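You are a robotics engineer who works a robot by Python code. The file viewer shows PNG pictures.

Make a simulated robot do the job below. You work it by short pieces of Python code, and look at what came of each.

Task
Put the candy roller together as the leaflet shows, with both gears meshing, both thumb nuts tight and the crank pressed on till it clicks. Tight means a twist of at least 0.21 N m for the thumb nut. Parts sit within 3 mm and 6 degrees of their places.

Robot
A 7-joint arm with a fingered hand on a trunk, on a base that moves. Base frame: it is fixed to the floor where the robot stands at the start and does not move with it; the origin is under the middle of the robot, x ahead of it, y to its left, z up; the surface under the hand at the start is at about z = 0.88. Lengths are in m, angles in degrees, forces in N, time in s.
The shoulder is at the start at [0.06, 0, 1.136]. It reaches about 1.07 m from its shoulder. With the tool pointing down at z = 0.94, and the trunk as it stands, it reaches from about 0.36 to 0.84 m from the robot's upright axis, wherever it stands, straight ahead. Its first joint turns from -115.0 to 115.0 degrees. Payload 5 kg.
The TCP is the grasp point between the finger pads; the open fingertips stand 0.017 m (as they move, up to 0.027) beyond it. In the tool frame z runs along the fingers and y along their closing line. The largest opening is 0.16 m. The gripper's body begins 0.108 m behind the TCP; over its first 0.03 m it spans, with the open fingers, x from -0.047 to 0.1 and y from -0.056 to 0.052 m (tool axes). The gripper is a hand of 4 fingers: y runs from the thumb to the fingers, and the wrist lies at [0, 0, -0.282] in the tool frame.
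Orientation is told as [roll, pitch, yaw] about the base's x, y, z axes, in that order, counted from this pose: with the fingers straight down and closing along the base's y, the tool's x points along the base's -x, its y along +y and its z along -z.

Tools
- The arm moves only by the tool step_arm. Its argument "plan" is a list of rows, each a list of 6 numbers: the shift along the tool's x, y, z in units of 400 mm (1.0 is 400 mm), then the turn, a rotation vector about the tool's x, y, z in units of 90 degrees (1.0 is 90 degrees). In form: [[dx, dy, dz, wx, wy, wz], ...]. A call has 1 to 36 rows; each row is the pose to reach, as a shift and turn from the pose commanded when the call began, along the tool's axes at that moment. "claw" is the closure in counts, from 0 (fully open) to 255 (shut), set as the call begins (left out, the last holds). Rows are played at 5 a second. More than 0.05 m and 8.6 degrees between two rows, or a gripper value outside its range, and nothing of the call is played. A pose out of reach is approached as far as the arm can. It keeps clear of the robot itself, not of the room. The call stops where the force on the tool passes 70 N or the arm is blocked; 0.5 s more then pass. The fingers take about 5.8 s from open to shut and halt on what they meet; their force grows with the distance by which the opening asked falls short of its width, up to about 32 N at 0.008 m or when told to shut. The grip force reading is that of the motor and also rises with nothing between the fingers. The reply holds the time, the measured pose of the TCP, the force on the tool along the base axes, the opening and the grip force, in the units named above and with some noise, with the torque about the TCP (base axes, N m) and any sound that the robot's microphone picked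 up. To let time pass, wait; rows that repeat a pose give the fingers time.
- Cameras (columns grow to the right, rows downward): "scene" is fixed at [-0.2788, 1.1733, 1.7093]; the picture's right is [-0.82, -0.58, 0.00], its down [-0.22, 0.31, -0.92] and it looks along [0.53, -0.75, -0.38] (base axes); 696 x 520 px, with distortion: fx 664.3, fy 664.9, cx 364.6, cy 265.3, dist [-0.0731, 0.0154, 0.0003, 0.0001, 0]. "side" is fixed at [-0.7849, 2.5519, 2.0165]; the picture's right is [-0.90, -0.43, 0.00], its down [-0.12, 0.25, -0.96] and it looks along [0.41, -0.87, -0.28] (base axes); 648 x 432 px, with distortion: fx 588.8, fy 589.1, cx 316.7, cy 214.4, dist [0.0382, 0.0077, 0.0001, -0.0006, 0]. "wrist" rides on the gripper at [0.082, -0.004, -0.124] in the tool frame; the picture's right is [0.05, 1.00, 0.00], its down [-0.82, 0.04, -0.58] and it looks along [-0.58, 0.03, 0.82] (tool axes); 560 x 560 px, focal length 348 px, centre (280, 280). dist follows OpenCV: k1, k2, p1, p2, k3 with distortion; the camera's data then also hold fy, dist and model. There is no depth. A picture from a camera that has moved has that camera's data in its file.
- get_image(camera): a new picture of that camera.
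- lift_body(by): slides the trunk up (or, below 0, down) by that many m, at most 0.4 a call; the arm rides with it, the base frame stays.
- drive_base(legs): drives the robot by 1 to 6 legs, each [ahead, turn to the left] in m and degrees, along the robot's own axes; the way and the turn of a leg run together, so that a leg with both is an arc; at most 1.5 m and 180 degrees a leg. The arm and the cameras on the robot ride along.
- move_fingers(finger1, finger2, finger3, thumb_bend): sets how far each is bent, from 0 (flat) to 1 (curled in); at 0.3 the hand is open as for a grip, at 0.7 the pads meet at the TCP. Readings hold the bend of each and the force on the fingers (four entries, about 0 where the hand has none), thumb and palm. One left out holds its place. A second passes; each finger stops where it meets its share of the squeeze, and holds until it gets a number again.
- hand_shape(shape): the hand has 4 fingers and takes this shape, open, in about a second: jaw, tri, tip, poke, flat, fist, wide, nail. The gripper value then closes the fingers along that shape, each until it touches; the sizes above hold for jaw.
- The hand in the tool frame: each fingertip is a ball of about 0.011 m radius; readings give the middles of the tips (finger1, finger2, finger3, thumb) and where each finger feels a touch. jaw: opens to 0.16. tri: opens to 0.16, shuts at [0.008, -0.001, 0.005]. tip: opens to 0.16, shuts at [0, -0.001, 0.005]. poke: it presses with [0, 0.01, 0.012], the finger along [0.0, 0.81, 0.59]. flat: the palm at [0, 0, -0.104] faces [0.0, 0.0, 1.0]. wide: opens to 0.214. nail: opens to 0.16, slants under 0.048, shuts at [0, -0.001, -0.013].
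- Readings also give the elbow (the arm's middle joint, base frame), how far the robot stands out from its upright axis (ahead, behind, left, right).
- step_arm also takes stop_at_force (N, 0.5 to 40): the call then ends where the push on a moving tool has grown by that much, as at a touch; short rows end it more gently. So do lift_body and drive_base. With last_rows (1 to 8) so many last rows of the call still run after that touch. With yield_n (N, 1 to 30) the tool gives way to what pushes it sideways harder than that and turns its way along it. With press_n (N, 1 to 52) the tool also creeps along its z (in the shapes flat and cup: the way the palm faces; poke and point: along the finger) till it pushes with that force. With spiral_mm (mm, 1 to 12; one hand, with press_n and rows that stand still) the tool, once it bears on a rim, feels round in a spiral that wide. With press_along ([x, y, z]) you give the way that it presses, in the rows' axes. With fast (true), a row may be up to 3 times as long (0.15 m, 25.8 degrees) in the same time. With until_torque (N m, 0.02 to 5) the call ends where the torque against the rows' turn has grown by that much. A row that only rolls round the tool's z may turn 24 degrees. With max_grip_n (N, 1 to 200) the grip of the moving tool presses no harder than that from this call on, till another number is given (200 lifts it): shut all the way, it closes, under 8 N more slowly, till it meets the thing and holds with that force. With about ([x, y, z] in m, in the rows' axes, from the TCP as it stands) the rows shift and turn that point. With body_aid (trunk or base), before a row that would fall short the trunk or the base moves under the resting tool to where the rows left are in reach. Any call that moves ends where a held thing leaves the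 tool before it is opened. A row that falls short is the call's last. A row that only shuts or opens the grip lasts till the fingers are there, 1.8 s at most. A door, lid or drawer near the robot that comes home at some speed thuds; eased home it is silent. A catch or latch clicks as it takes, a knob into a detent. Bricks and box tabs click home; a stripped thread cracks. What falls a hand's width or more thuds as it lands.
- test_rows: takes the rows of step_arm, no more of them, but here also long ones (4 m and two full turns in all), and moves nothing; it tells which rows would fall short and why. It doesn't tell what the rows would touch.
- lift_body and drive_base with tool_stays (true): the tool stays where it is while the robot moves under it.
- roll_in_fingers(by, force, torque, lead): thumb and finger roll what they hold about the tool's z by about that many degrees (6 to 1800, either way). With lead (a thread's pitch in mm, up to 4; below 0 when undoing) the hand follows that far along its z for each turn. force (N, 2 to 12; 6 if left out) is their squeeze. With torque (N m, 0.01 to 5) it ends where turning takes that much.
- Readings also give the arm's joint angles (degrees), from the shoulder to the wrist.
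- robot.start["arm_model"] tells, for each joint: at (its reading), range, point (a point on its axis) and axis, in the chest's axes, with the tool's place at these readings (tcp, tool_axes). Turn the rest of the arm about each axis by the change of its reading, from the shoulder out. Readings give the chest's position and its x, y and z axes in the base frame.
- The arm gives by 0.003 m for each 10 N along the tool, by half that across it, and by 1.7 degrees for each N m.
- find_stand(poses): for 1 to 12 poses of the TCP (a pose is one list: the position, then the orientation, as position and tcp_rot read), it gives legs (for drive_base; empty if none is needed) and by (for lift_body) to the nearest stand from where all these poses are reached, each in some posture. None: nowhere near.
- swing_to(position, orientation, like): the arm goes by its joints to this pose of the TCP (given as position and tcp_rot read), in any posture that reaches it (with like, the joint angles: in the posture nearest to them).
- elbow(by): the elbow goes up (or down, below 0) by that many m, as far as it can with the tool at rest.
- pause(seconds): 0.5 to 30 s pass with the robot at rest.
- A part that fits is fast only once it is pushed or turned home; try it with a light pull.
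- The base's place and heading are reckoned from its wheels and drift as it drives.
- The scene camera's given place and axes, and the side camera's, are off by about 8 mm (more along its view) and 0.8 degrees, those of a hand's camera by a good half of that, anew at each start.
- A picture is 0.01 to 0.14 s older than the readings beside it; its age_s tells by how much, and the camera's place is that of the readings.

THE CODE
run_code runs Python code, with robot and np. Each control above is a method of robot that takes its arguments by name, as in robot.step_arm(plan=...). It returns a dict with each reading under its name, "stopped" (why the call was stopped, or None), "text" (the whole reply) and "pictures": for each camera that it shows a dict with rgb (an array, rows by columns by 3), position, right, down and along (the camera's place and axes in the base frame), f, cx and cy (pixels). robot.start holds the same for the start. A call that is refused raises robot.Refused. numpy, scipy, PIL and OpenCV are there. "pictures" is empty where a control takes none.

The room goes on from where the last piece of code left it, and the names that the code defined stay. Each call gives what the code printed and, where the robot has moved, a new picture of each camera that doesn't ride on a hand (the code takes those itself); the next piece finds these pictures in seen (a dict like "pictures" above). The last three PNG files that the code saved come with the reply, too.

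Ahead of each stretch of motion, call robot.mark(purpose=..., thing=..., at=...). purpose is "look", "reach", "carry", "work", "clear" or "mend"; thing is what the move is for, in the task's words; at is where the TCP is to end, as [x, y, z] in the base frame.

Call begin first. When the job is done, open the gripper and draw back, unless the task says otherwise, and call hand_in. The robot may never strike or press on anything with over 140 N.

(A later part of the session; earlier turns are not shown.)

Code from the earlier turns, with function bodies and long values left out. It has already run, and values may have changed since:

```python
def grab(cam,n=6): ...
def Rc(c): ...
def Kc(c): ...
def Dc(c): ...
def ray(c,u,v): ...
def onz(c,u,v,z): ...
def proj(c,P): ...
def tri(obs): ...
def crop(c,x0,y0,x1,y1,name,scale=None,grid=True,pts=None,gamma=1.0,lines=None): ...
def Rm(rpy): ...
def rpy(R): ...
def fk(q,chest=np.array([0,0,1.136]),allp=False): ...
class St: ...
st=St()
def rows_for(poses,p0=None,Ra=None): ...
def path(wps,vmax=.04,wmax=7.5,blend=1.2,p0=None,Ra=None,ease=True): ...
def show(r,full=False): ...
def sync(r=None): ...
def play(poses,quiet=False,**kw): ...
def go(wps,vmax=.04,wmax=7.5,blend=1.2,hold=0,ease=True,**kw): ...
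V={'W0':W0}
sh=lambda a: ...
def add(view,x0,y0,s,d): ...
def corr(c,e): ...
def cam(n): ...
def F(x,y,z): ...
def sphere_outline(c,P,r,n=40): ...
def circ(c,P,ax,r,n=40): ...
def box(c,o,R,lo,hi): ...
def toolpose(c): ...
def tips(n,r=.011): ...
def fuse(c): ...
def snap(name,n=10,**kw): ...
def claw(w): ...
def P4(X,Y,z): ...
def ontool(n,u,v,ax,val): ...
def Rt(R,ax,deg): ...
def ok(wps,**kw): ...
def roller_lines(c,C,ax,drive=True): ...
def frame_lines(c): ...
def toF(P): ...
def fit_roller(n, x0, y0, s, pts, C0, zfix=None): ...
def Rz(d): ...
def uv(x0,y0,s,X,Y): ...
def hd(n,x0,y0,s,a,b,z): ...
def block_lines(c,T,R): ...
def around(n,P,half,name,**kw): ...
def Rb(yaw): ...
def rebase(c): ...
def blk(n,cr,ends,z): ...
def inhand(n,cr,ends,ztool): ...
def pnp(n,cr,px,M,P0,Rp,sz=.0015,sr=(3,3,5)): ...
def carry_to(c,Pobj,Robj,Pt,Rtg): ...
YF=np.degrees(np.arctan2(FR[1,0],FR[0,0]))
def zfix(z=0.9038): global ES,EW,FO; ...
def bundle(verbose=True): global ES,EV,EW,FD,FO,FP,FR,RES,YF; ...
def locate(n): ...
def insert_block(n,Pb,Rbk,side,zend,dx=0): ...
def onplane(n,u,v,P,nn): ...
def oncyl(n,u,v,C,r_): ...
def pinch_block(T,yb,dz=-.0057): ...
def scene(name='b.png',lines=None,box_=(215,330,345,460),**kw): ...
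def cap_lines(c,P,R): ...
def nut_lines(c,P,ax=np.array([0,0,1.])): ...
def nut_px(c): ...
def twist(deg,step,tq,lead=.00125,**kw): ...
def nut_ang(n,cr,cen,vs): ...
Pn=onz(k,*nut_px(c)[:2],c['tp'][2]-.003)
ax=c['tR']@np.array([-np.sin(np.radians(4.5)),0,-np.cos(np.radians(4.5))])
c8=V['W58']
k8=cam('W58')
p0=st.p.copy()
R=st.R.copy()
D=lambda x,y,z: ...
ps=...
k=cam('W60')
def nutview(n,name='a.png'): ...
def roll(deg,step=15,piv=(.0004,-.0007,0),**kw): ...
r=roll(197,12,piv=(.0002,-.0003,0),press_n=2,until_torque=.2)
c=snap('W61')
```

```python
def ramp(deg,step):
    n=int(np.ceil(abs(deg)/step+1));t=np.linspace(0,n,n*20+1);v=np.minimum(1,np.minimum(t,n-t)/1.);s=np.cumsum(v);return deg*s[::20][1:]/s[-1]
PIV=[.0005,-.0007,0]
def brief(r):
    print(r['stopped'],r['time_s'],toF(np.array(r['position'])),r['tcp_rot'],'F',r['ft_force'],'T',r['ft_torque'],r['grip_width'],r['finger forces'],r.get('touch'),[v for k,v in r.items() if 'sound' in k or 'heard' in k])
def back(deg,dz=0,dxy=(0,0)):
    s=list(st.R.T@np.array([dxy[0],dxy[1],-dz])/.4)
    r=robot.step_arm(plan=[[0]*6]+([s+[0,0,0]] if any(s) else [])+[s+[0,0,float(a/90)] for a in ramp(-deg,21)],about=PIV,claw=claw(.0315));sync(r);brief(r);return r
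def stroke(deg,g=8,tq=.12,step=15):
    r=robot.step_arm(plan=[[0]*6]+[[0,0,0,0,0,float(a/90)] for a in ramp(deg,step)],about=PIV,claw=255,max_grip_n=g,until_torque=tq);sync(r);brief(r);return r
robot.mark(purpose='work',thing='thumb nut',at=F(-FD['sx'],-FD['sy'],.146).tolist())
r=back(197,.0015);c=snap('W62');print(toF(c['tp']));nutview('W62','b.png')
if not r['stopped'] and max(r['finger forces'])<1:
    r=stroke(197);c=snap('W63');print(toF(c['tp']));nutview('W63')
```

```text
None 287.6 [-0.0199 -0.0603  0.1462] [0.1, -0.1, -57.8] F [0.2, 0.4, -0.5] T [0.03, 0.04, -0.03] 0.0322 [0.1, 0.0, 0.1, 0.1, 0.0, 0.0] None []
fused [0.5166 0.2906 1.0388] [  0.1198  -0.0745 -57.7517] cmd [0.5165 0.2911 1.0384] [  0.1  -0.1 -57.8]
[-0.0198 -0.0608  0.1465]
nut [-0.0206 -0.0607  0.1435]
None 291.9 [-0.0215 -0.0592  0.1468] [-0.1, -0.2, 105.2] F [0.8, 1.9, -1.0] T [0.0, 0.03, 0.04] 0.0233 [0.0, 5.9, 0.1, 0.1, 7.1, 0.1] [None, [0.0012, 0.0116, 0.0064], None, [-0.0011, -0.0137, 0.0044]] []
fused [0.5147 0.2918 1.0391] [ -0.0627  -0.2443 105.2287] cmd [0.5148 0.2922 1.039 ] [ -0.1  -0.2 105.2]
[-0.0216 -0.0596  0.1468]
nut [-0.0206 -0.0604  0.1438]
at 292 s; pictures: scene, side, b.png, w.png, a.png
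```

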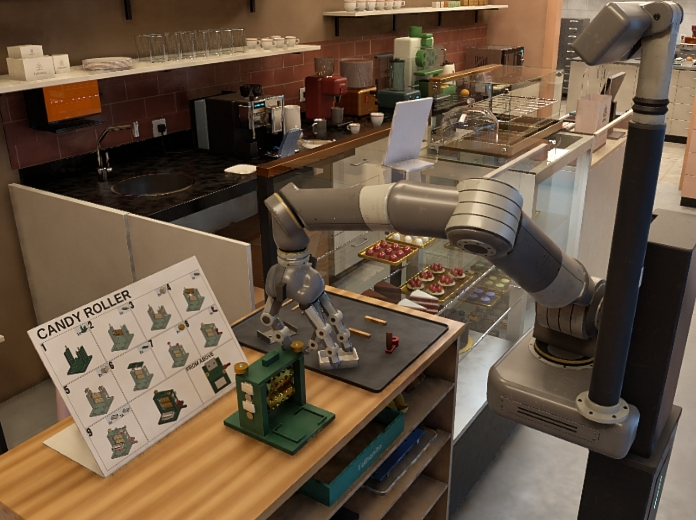

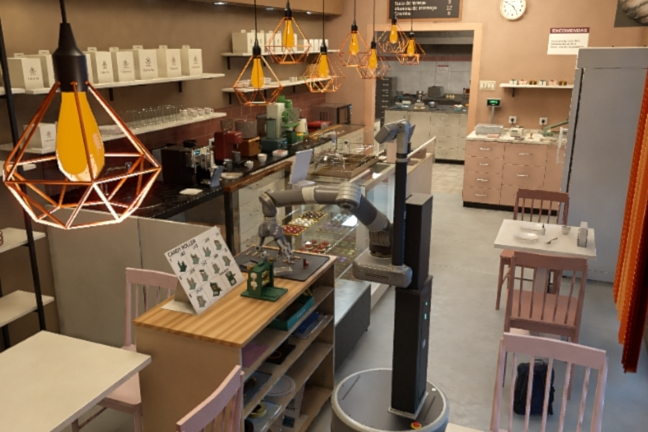

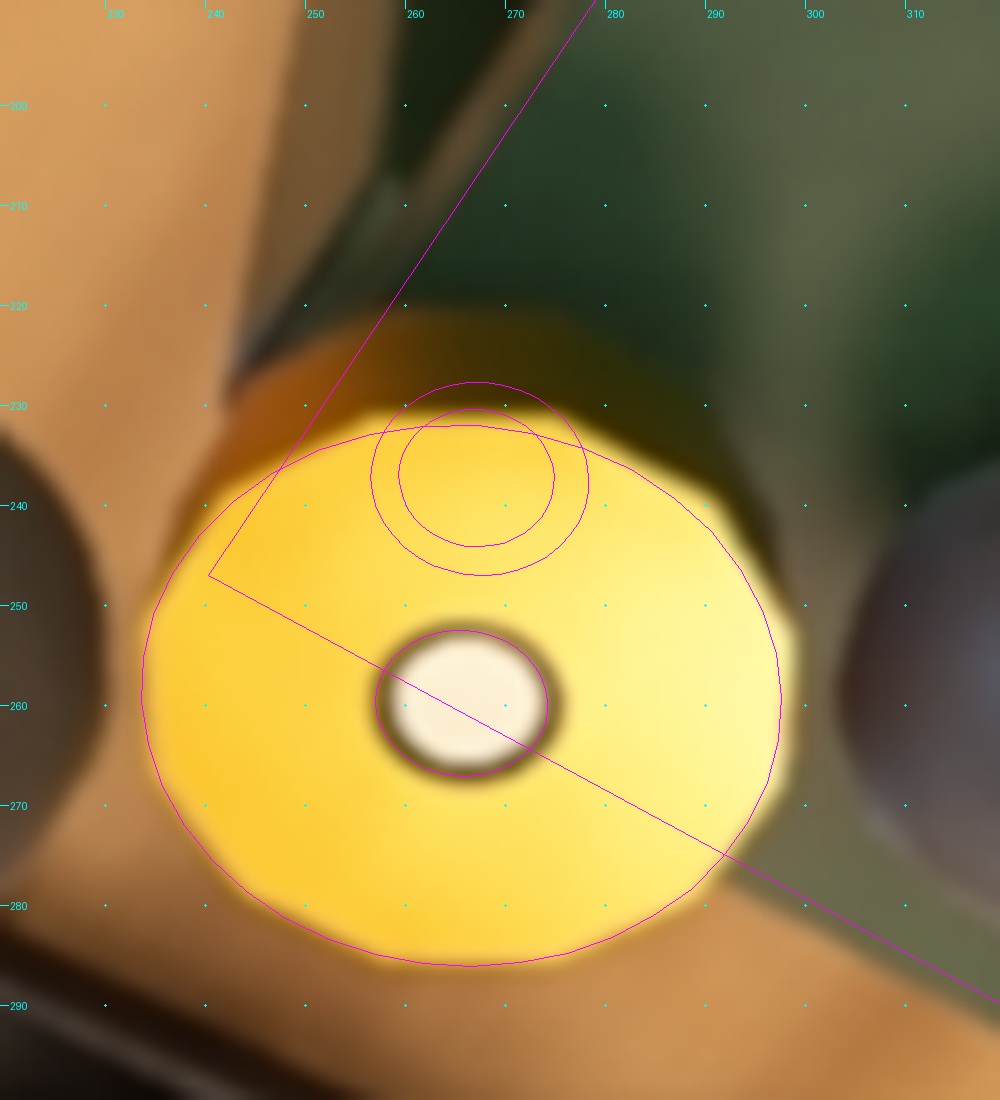

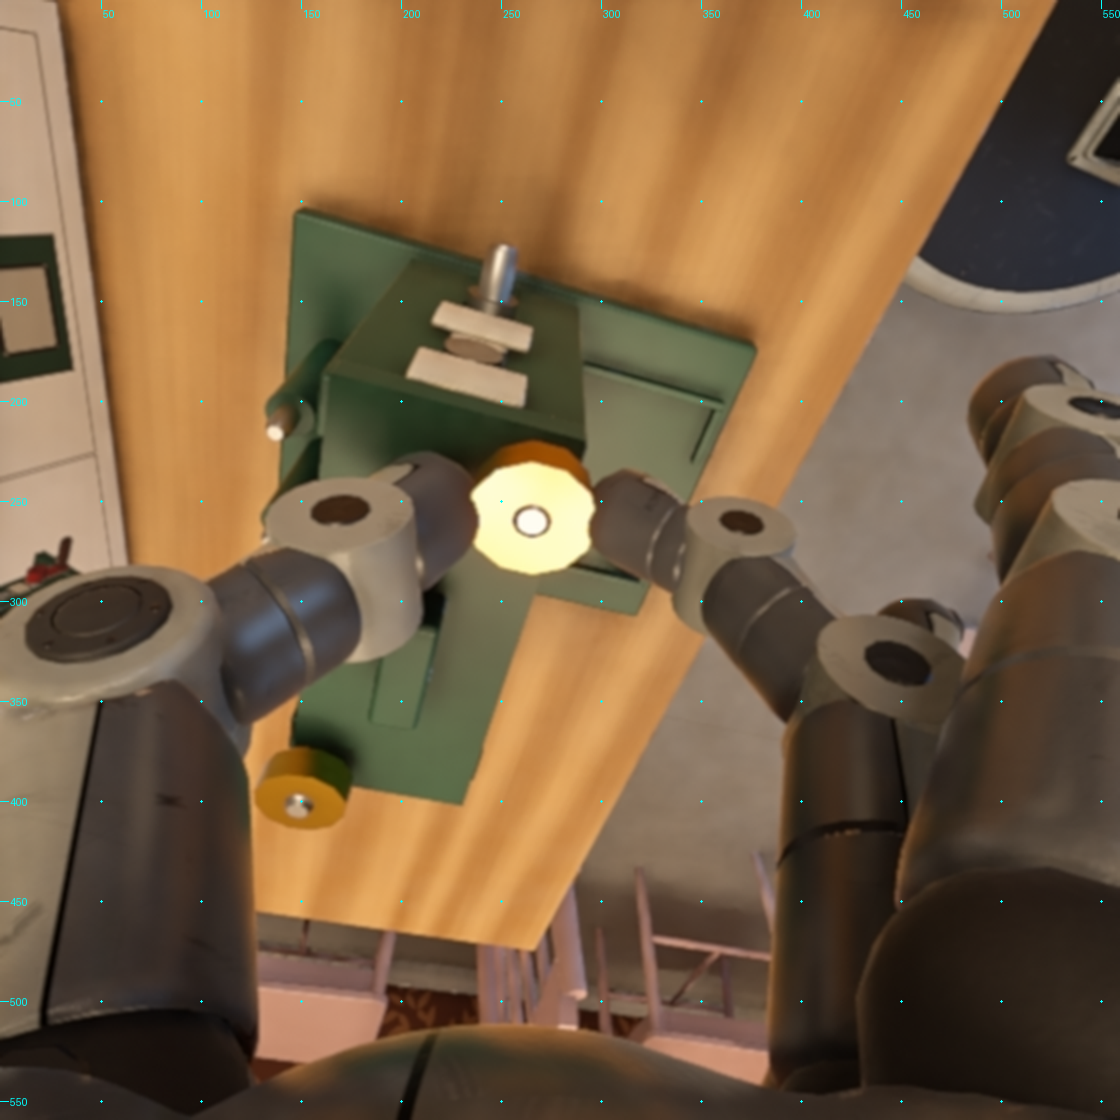

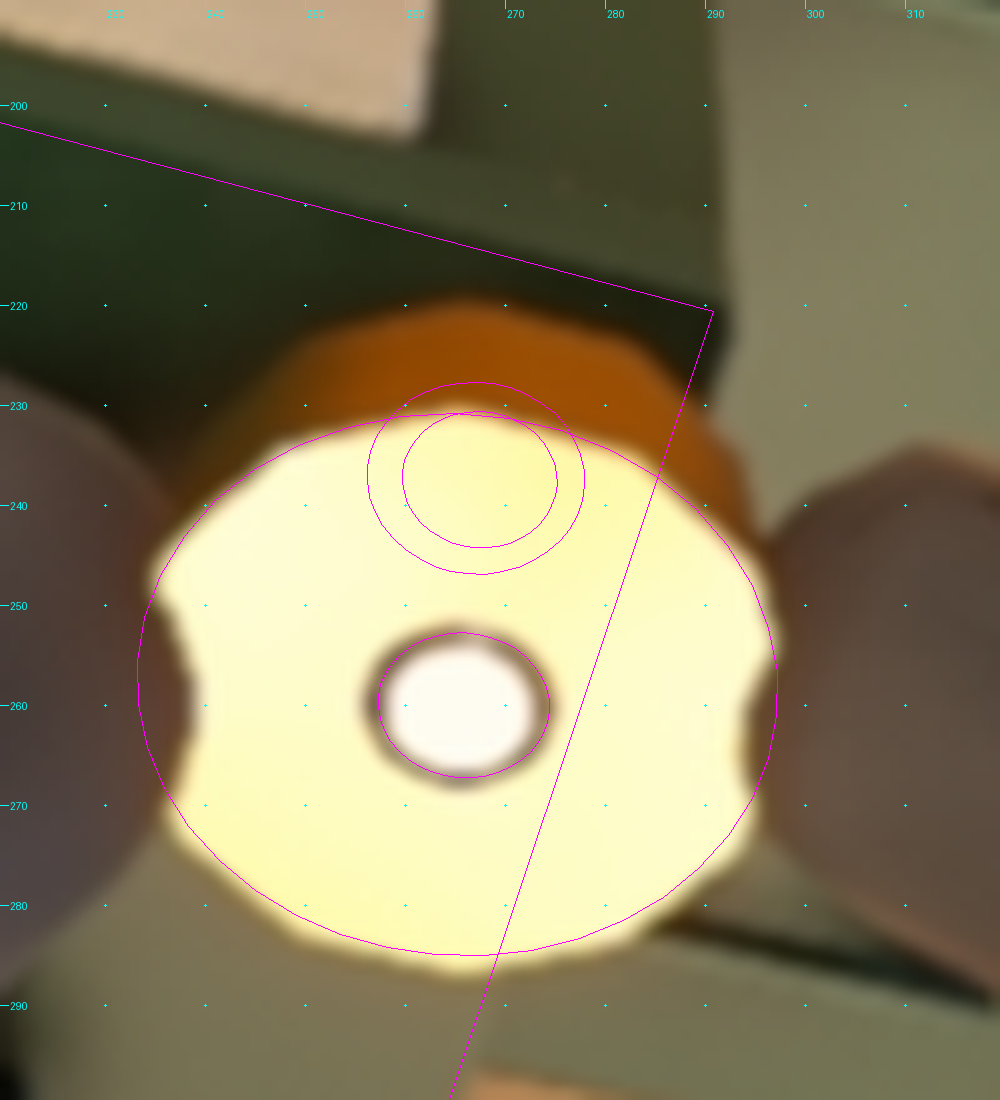

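```python
for i in range(3):
    r=back(197,.0006)
    if r['stopped'] or max(r['finger forces'])>1.5: break
    r=stroke(197)
    if r['stopped'] or np.linalg.norm(r['ft_force'])>6: break
c=snap('W64');print(toF(c['tp']));nutview('W64');s=scene('c.png',box_=(225,325,315,400))
```

```text
None 295.6 [-0.0205 -0.0604  0.1449] [-0.2, 0.0, -57.5] F [0.4, 0.2, -0.4] T [0.01, -0.03, -0.03] 0.0313 [0.0, 0.0, 0.0, 0.0, 0.0, 0.0] None []
None 299.5 [-0.0218 -0.0599  0.1459] [-0.2, -0.1, 105.0] F [-0.4, -1.0, 0.0] T [-0.02, 0.02, 0.01] 0.0225 [0.0, 6.5, 0.0, 0.1, 6.1, 0.0] [None, [0.0008, 0.0138, 0.0063], None, [-0.0003, -0.0141, 0.0037]] []
None 303.4 [-0.0197 -0.0596  0.1453] [-0.2, 0.1, -57.9] F [-0.6, -0.1, 0.5] T [-0.02, 0.0, -0.03] 0.0314 [0.0, 0.0, 0.1, 0.0, 0.0, 0.1] None []
None 307.3 [-0.0222 -0.059   0.1442] [-0.3, -0.4, 105.2] F [0.4, 1.8, 0.2] T [0.07, -0.11, 0.04] 0.024 [0.0, 5.7, 0.1, 0.0, 10.5, 0.0] [None, [0.0008, 0.0139, 0.0061], None, [0.0022, -0.0181, 0.0075]] []
None 311.0 [-0.0197 -0.0614  0.1451] [0.0, 0.2, -57.7] F [0.6, -0.2, 0.9] T [0.15, -0.05, 0.02] 0.0328 [0.0, 1.4, 0.1, 0.0, 0.0, 0.1] [None, [-0.0021, 0.0243, 0.0184], None, None] []
stopped in row 10: the torque grew by the amount asked; the commanded pose is now the measured one 314.1 [-0.0269 -0.0633  0.1439] [-0.3, -0.3, -155.9] F [-8.0, -6.5, 1.0] T [-0.02, 0.03, -0.05] 0.0216 [0.0, 9.2, 0.0, 0.0, 6.3, 0.0] [None, [0.0024, 0.0123, 0.0055], None, [0.0041, -0.013, 0.0026]] []
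fused [0.5096 0.2883 1.0352] [  -0.3123   -0.405  -155.9316] cmd [0.5096 0.2878 1.0361] [  -0.3   -0.3 -155.9]
[-0.0269 -0.0629  0.143 ]
nut [-0.0193 -0.0629  0.14  ]
at 314 s; pictures: scene, side, w.png, a.png, c.png
```

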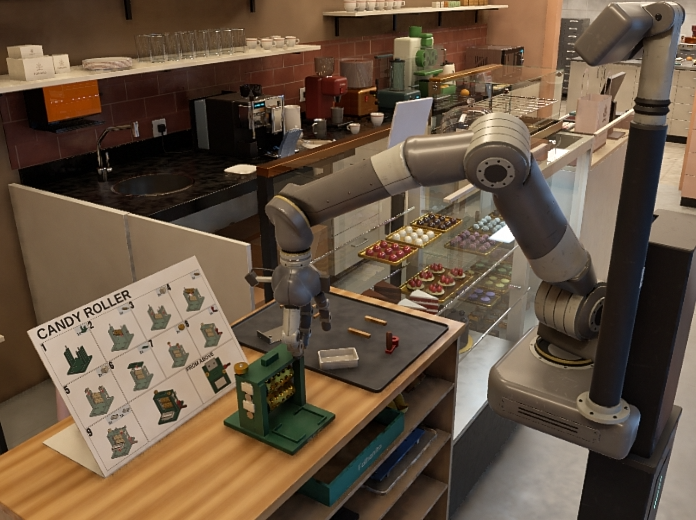

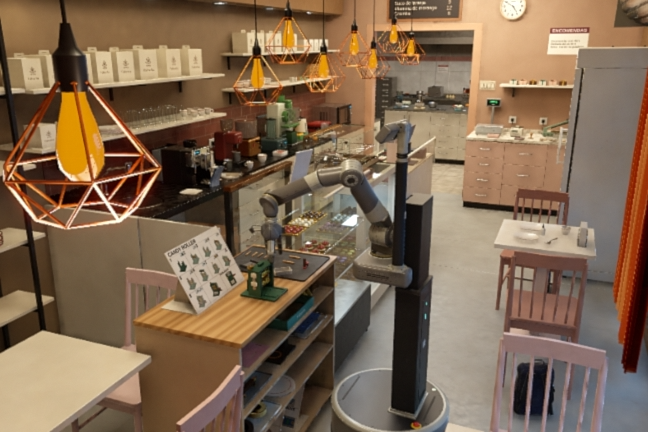

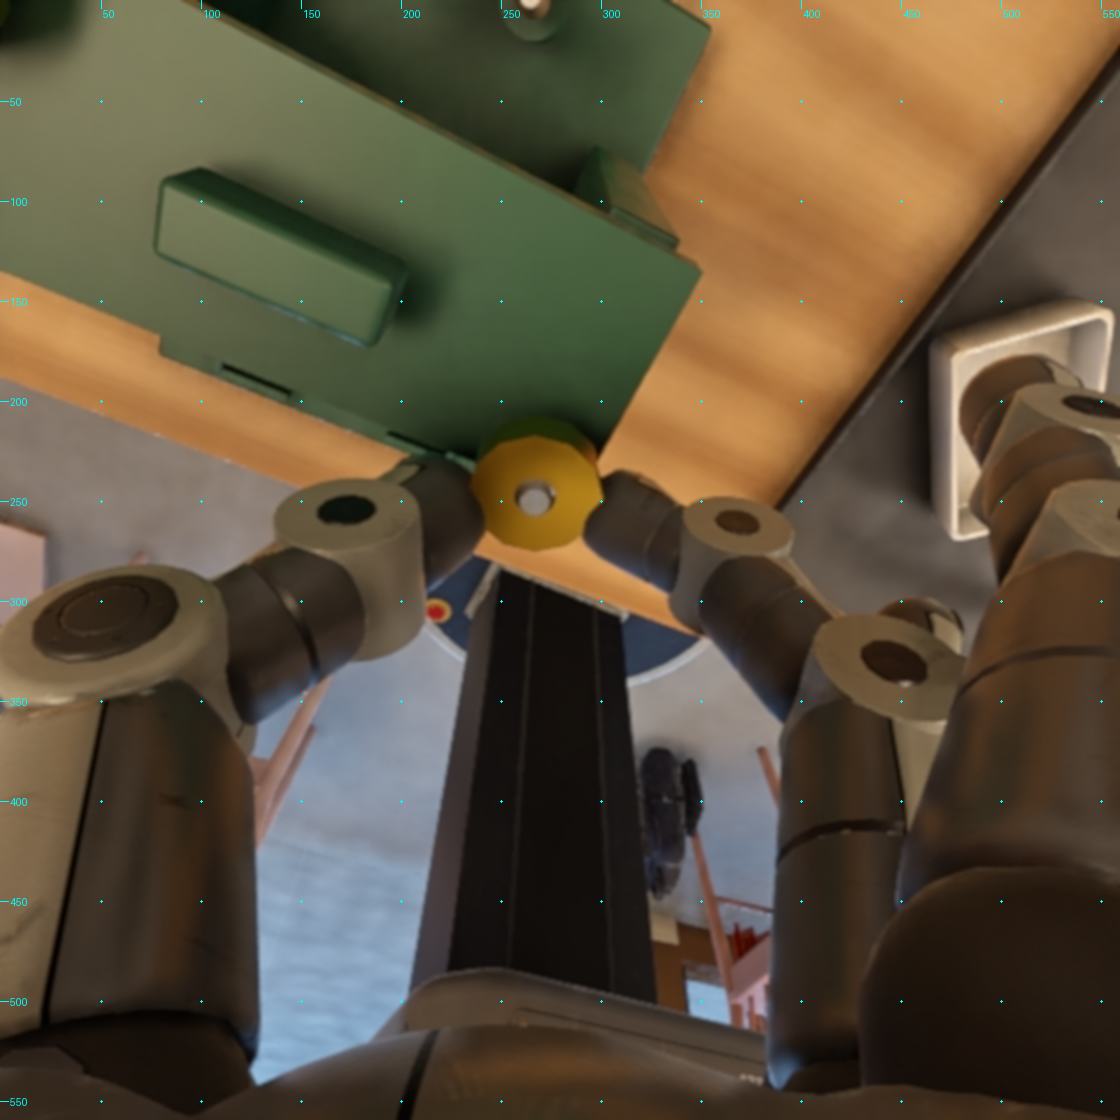

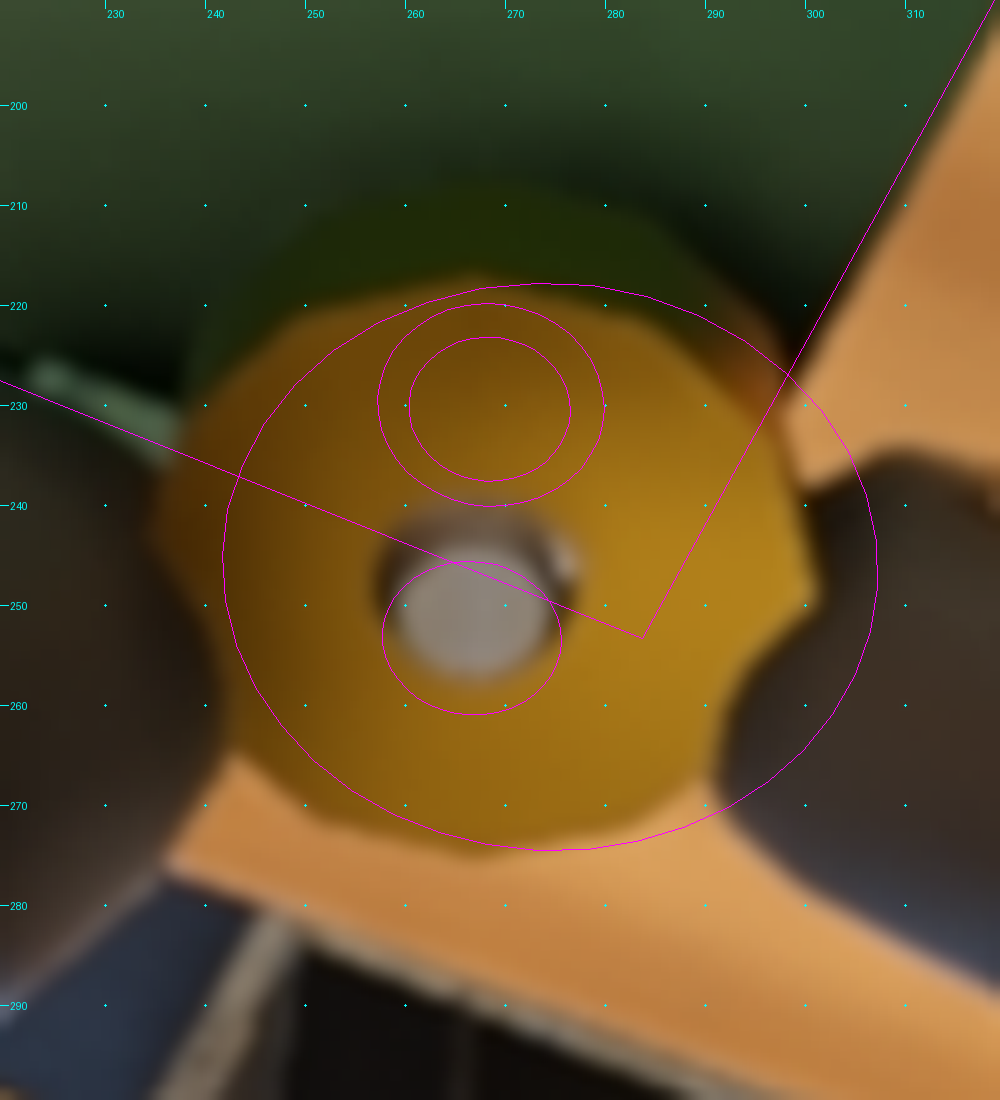

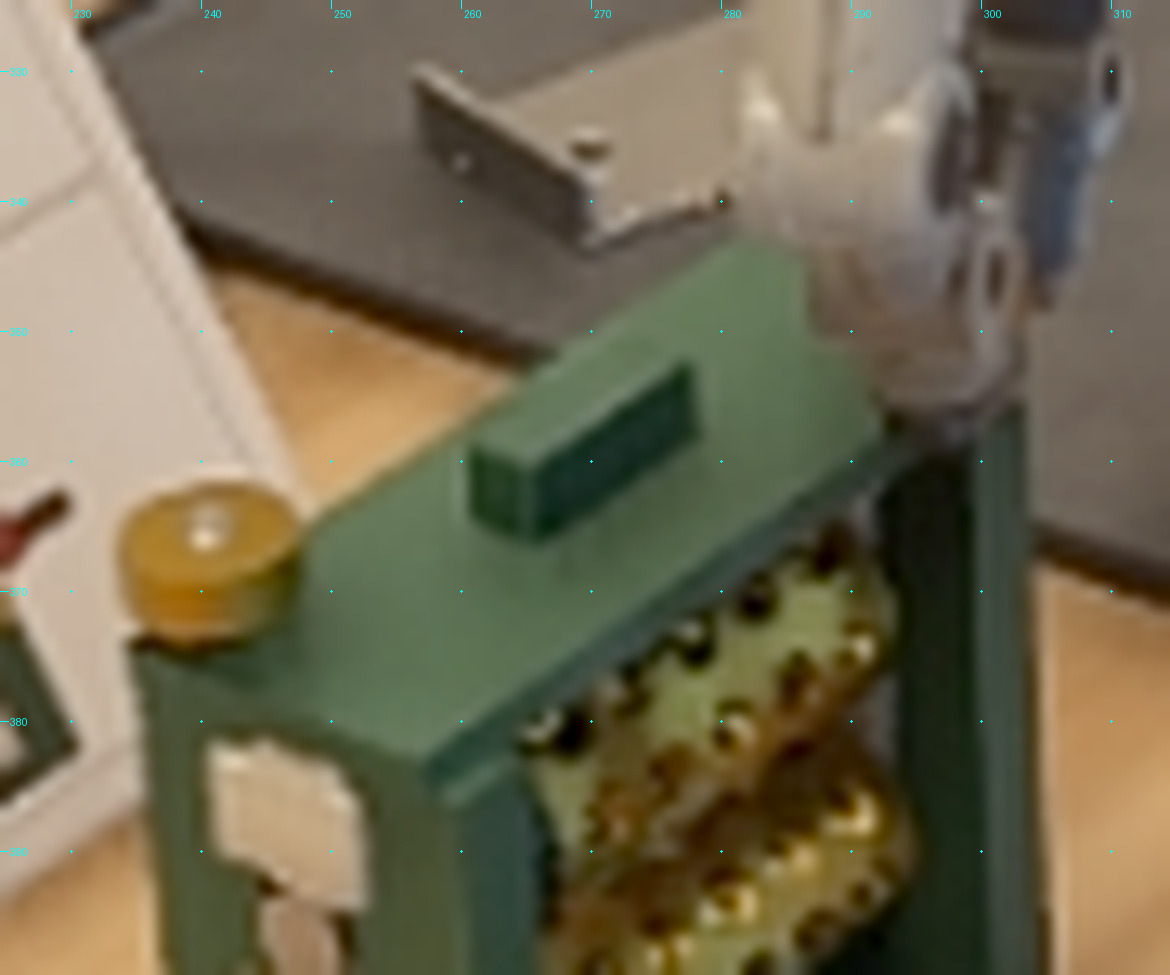

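```python
rebase(V['W64'])
def atnut(yaw,z,S=(-.0208,-.0602)):
    R=Rm([0,0,yaw]);return F(S[0],S[1],z)-R@np.array(PIV),R
robot.mark(purpose='work',thing='thumb nut',at=atnut(-70,.146)[0].tolist())
ps=[(st.p,st.R),atnut(-153,.1455)];ps+=path([atnut(-66,.1460)],p0=ps[-1][0],Ra=ps[-1][1],wmax=8.3)
r=play(ps,claw=claw(.0315),quiet=True);brief(r)
c=snap('W65');print(toF(c['tp']));nutview('W65');s=scene('c.png',box_=(225,325,315,400))
```

```text
None 319.2 [-0.017  -0.0594  0.1468] [0.2, -0.1, -65.6] F [-1.7, -0.2, 1.4] T [0.01, -0.01, -0.01] 0.0318 [0.0, 0.0, 0.0, 0.0, 1.0, 0.1] [None, None, None, [0.0008, -0.0187, 0.0045]] []
fused [0.519  0.2922 1.0392] [  0.2365  -0.105  -65.571 ] cmd [0.5164 0.291  1.0382] [  0.   0. -66.]
[-0.0173 -0.0593  0.1469]
nut [-0.0223 -0.057   0.1439]
at 319 s; pictures: scene, side, w.png, a.png, c.png
```

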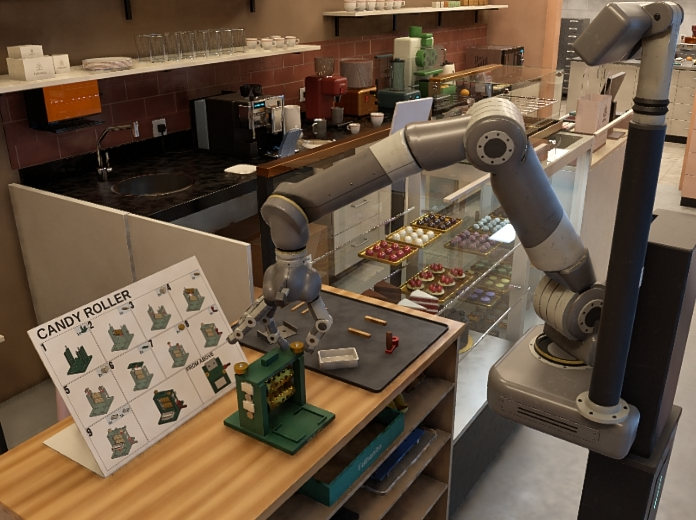

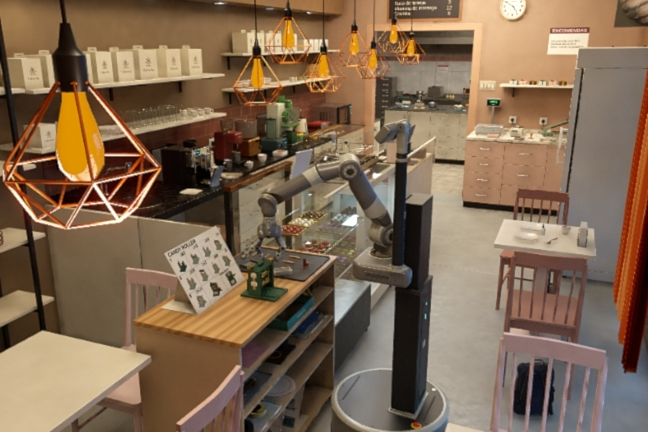

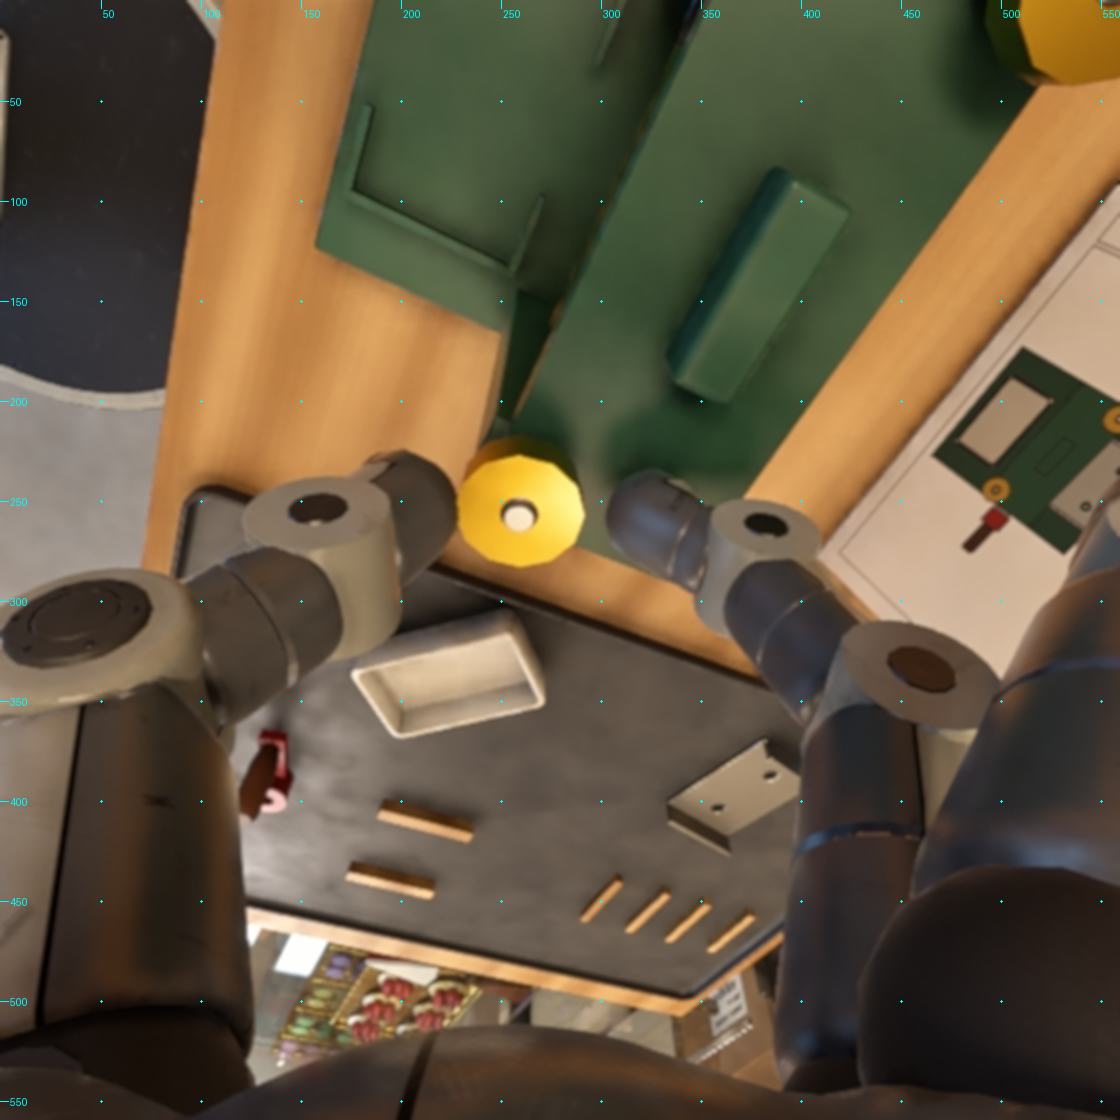

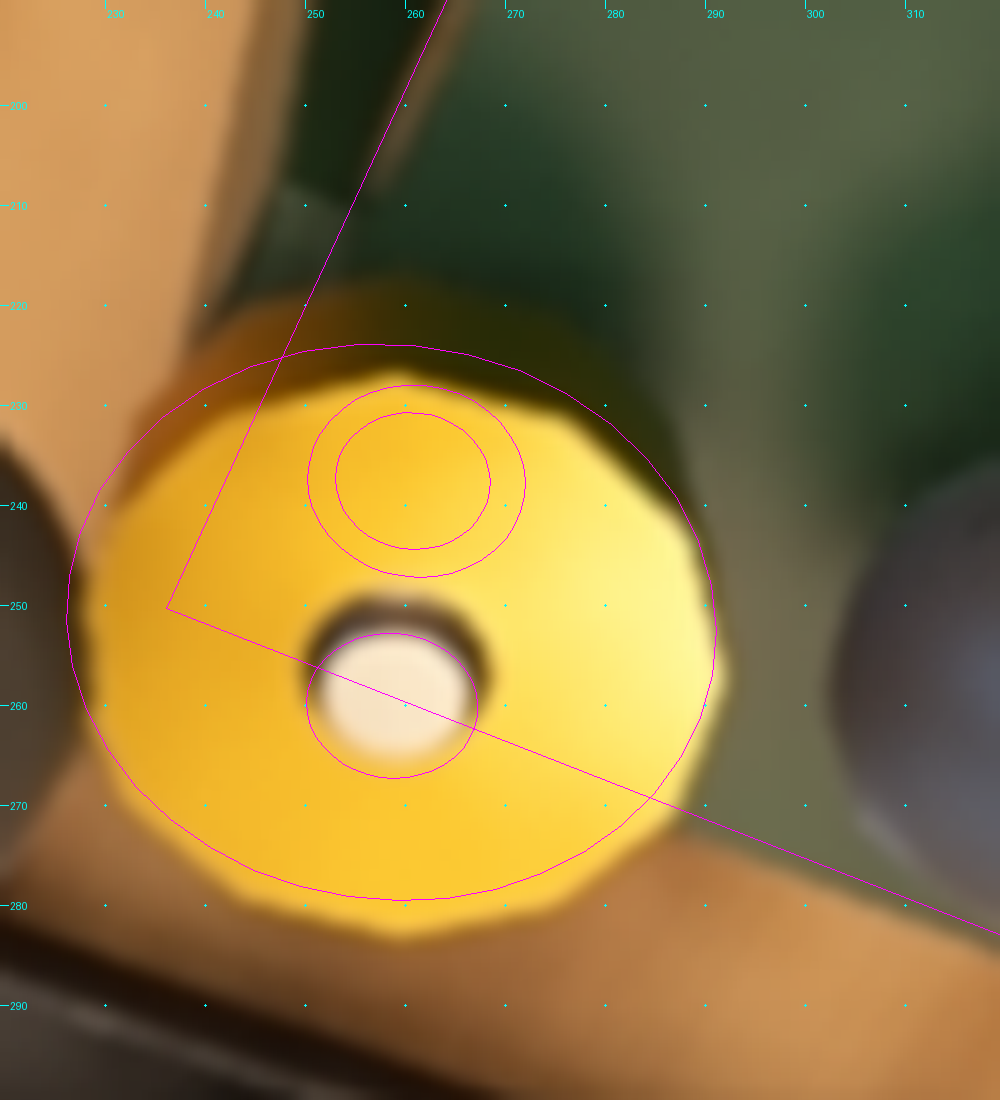

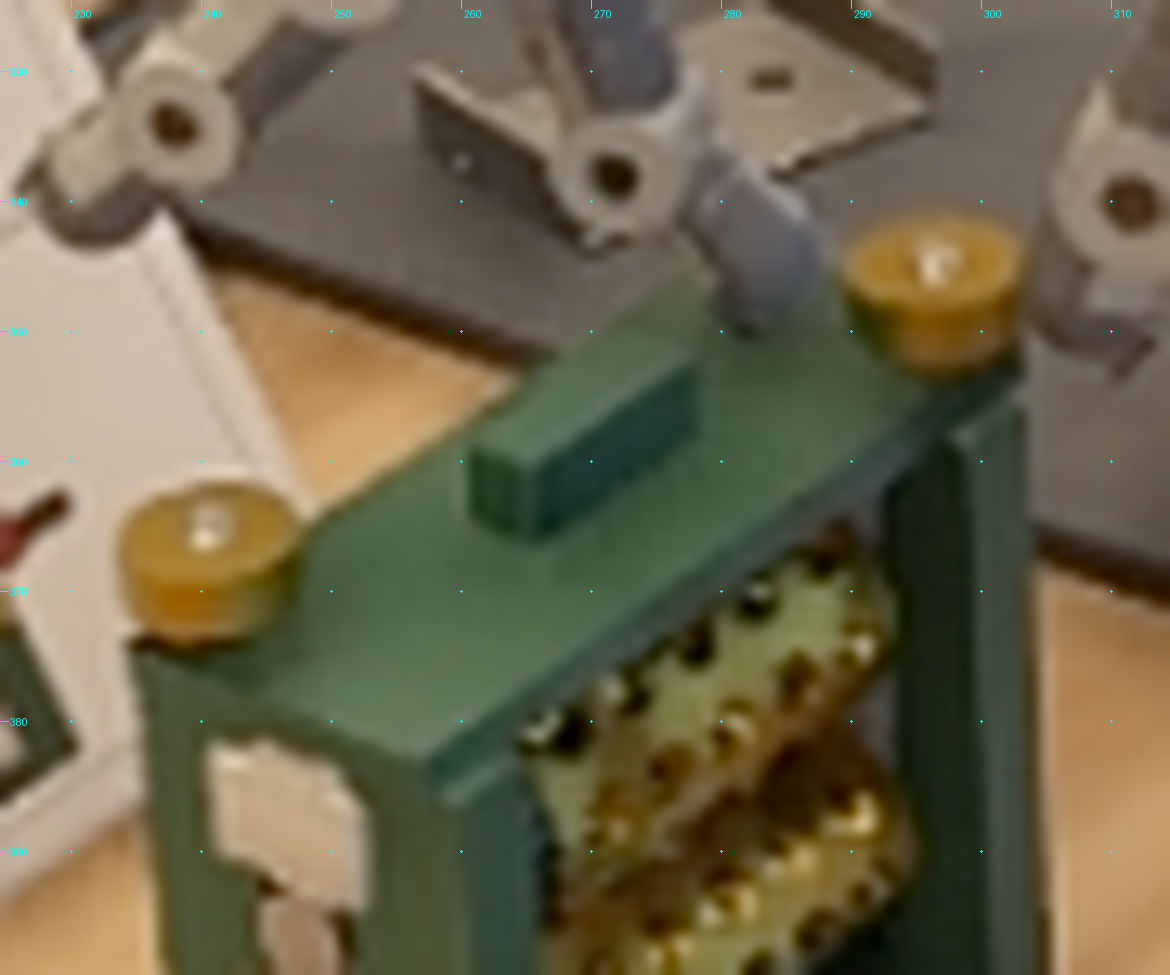

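```python
def stroke2(deg,shift,g,tq,step):
    s=list(np.array(shift)/.4)
    r=robot.step_arm(plan=[s+[0,0,0]]*3+[s+[0,0,float(a/90)] for a in ramp(deg,step)],about=PIV,claw=255,max_grip_n=g,until_torque=tq);sync(r);brief(r);return r
robot.mark(purpose='work',thing='thumb nut',at=atnut(-170,.146)[0].tolist())
r=stroke2(188,(.0005,-.0031,.0006),14,.15,6.5)
c=snap('W66');print(toF(c['tp']));nutview('W66');s=scene('c.png',box_=(225,325,315,400))
```

```text
None 326.0 [-0.0223 -0.0592  0.1459] [-0.1, 0.0, 106.3] F [-1.1, -1.6, -0.4] T [-0.08, 0.04, 0.01] 0.0229 [0.1, 11.9, 0.0, 0.0, 10.2, 0.0] [None, [0.0003, 0.0118, 0.0054], None, [-0.0012, -0.0142, 0.0045]] []
fused [0.5145 0.2918 1.0381] [ -0.0743   0.0708 106.2773] cmd [0.514  0.2921 1.0381] [ -0.1   0.  106.3]
[-0.0218 -0.0596  0.1459]
nut [-0.023  -0.0627  0.1429]
at 326 s; pictures: scene, side, w.png, a.png, c.png
```

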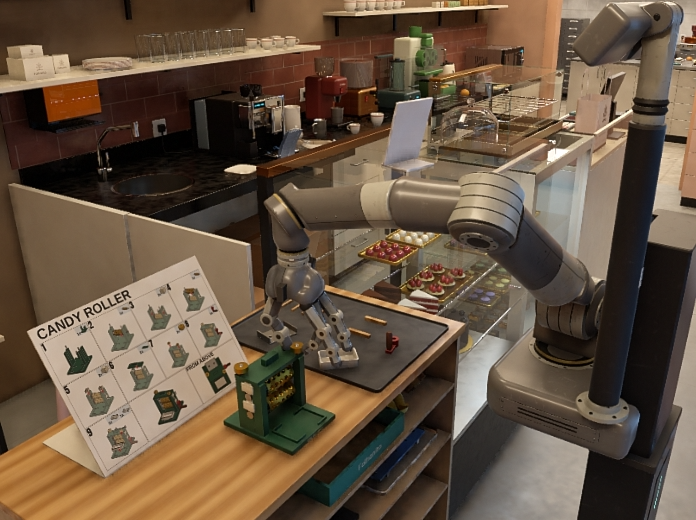

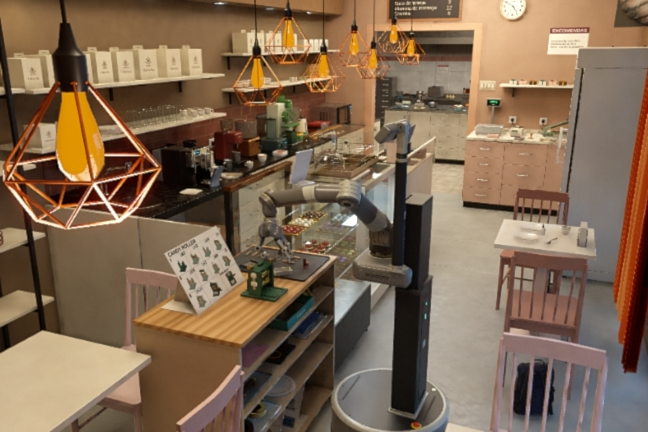

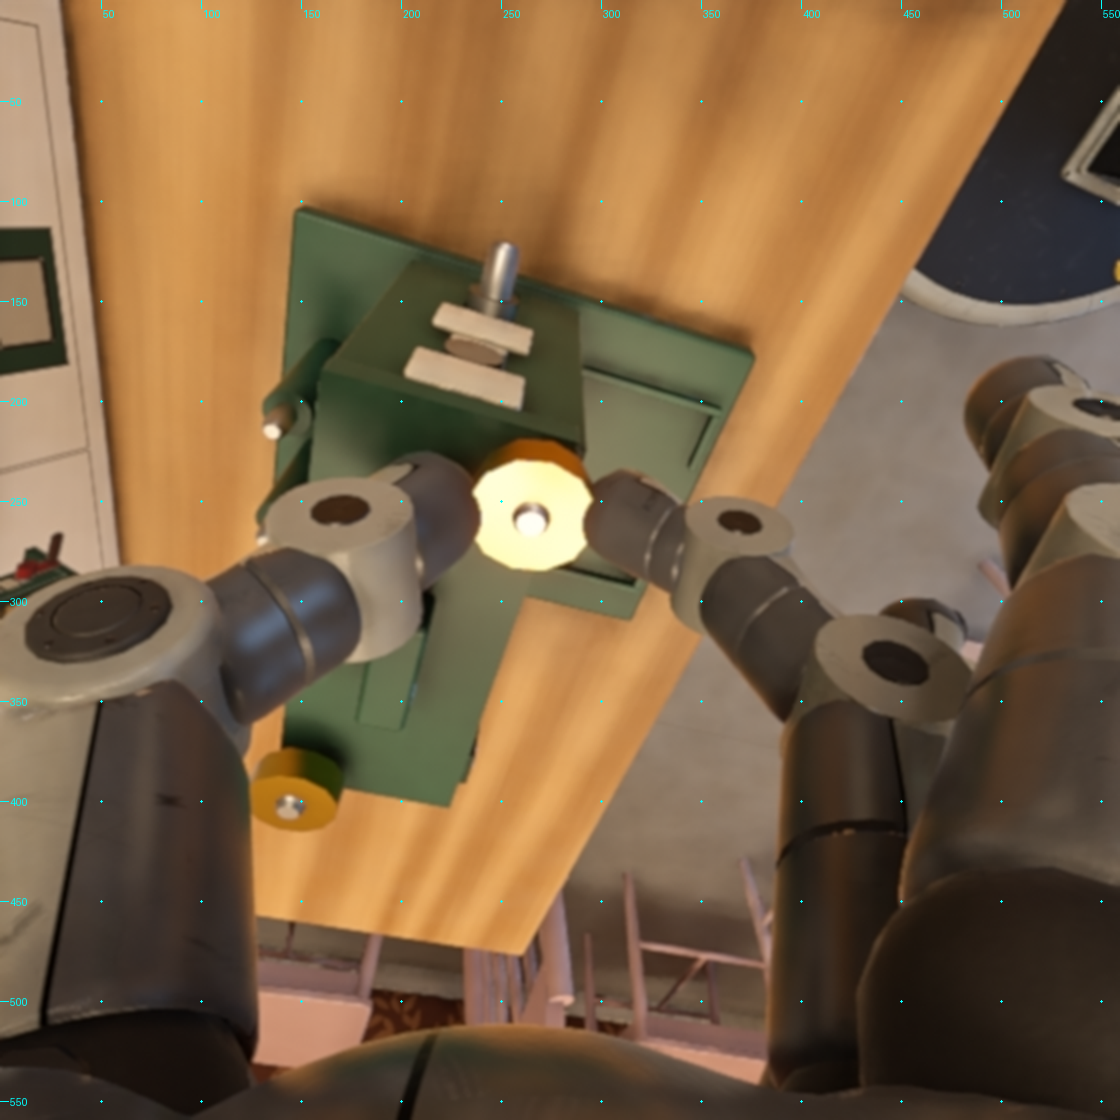

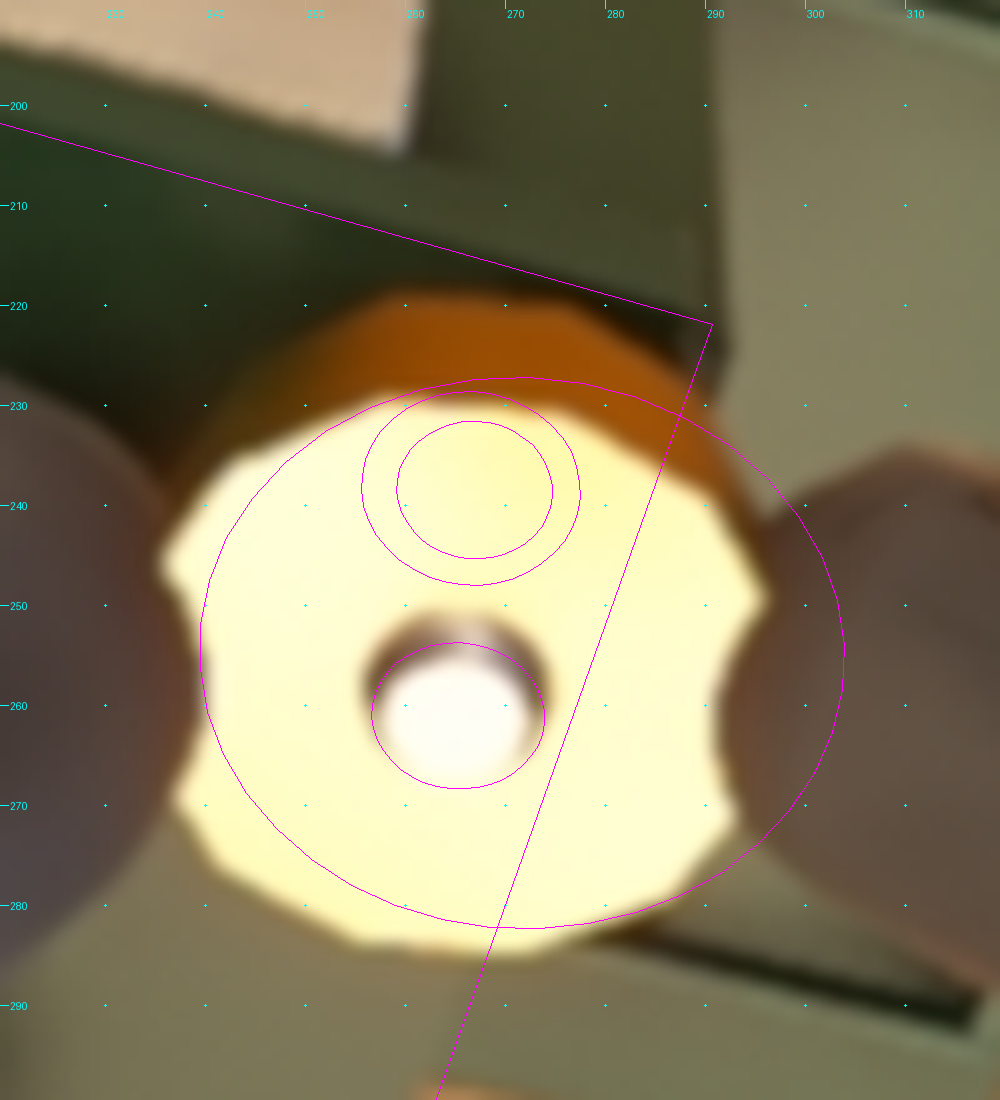

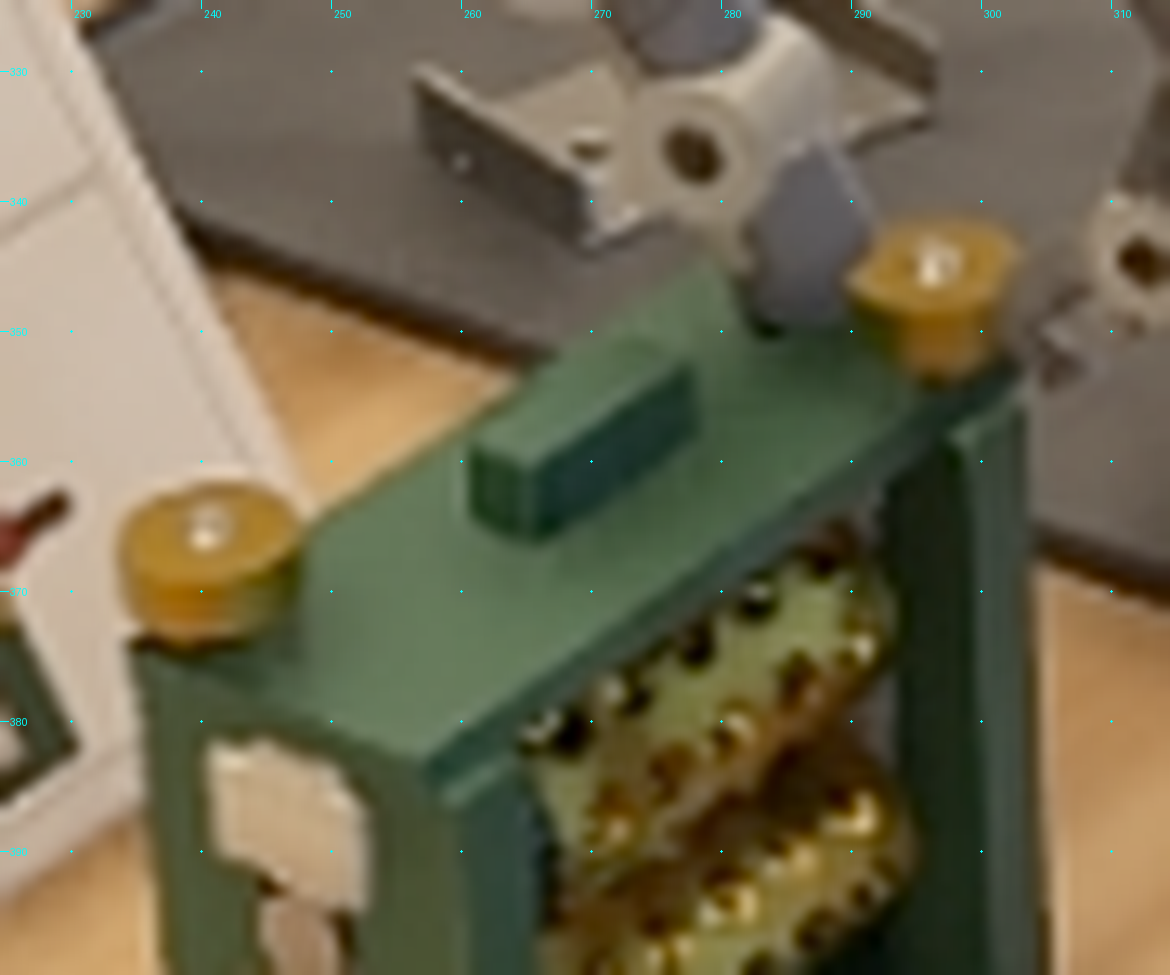

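```python
r=back(170)
if not r['stopped'] and max(r['finger forces'])<1: r=stroke2(170,(0,0,0),16,.15,5.5)
c=snap('W67');print(toF(c['tp']));nutview('W67');s=scene('c.png',box_=(225,325,315,400))
```

```text
None 329.2 [-0.0185 -0.0596  0.1459] [0.5, 0.1, -83.5] F [-1.0, 0.0, 0.6] T [0.0, 0.02, 0.01] 0.0314 [0.0, 0.0, 0.1, 0.1, 0.0, 0.0] None []
None 337.2 [-0.0221 -0.0595  0.1465] [-0.1, 0.1, 106.4] F [0.3, -0.7, 0.3] T [0.01, -0.01, 0.01] 0.0223 [0.1, 14.5, 0.1, 0.0, 13.8, 0.0] [None, [0.0, 0.0118, 0.0058], None, [0.0001, -0.0144, 0.0039]] []
fused [0.514  0.292  1.0377] [  0.0243   0.1852 106.3901] cmd [0.5142 0.2918 1.0387] [ -0.1   0.1 106.4]
[-0.0223 -0.0593  0.1455]
nut [-0.0237 -0.0625  0.1425]
at 337 s; pictures: scene, side, w.png, a.png, c.png
```

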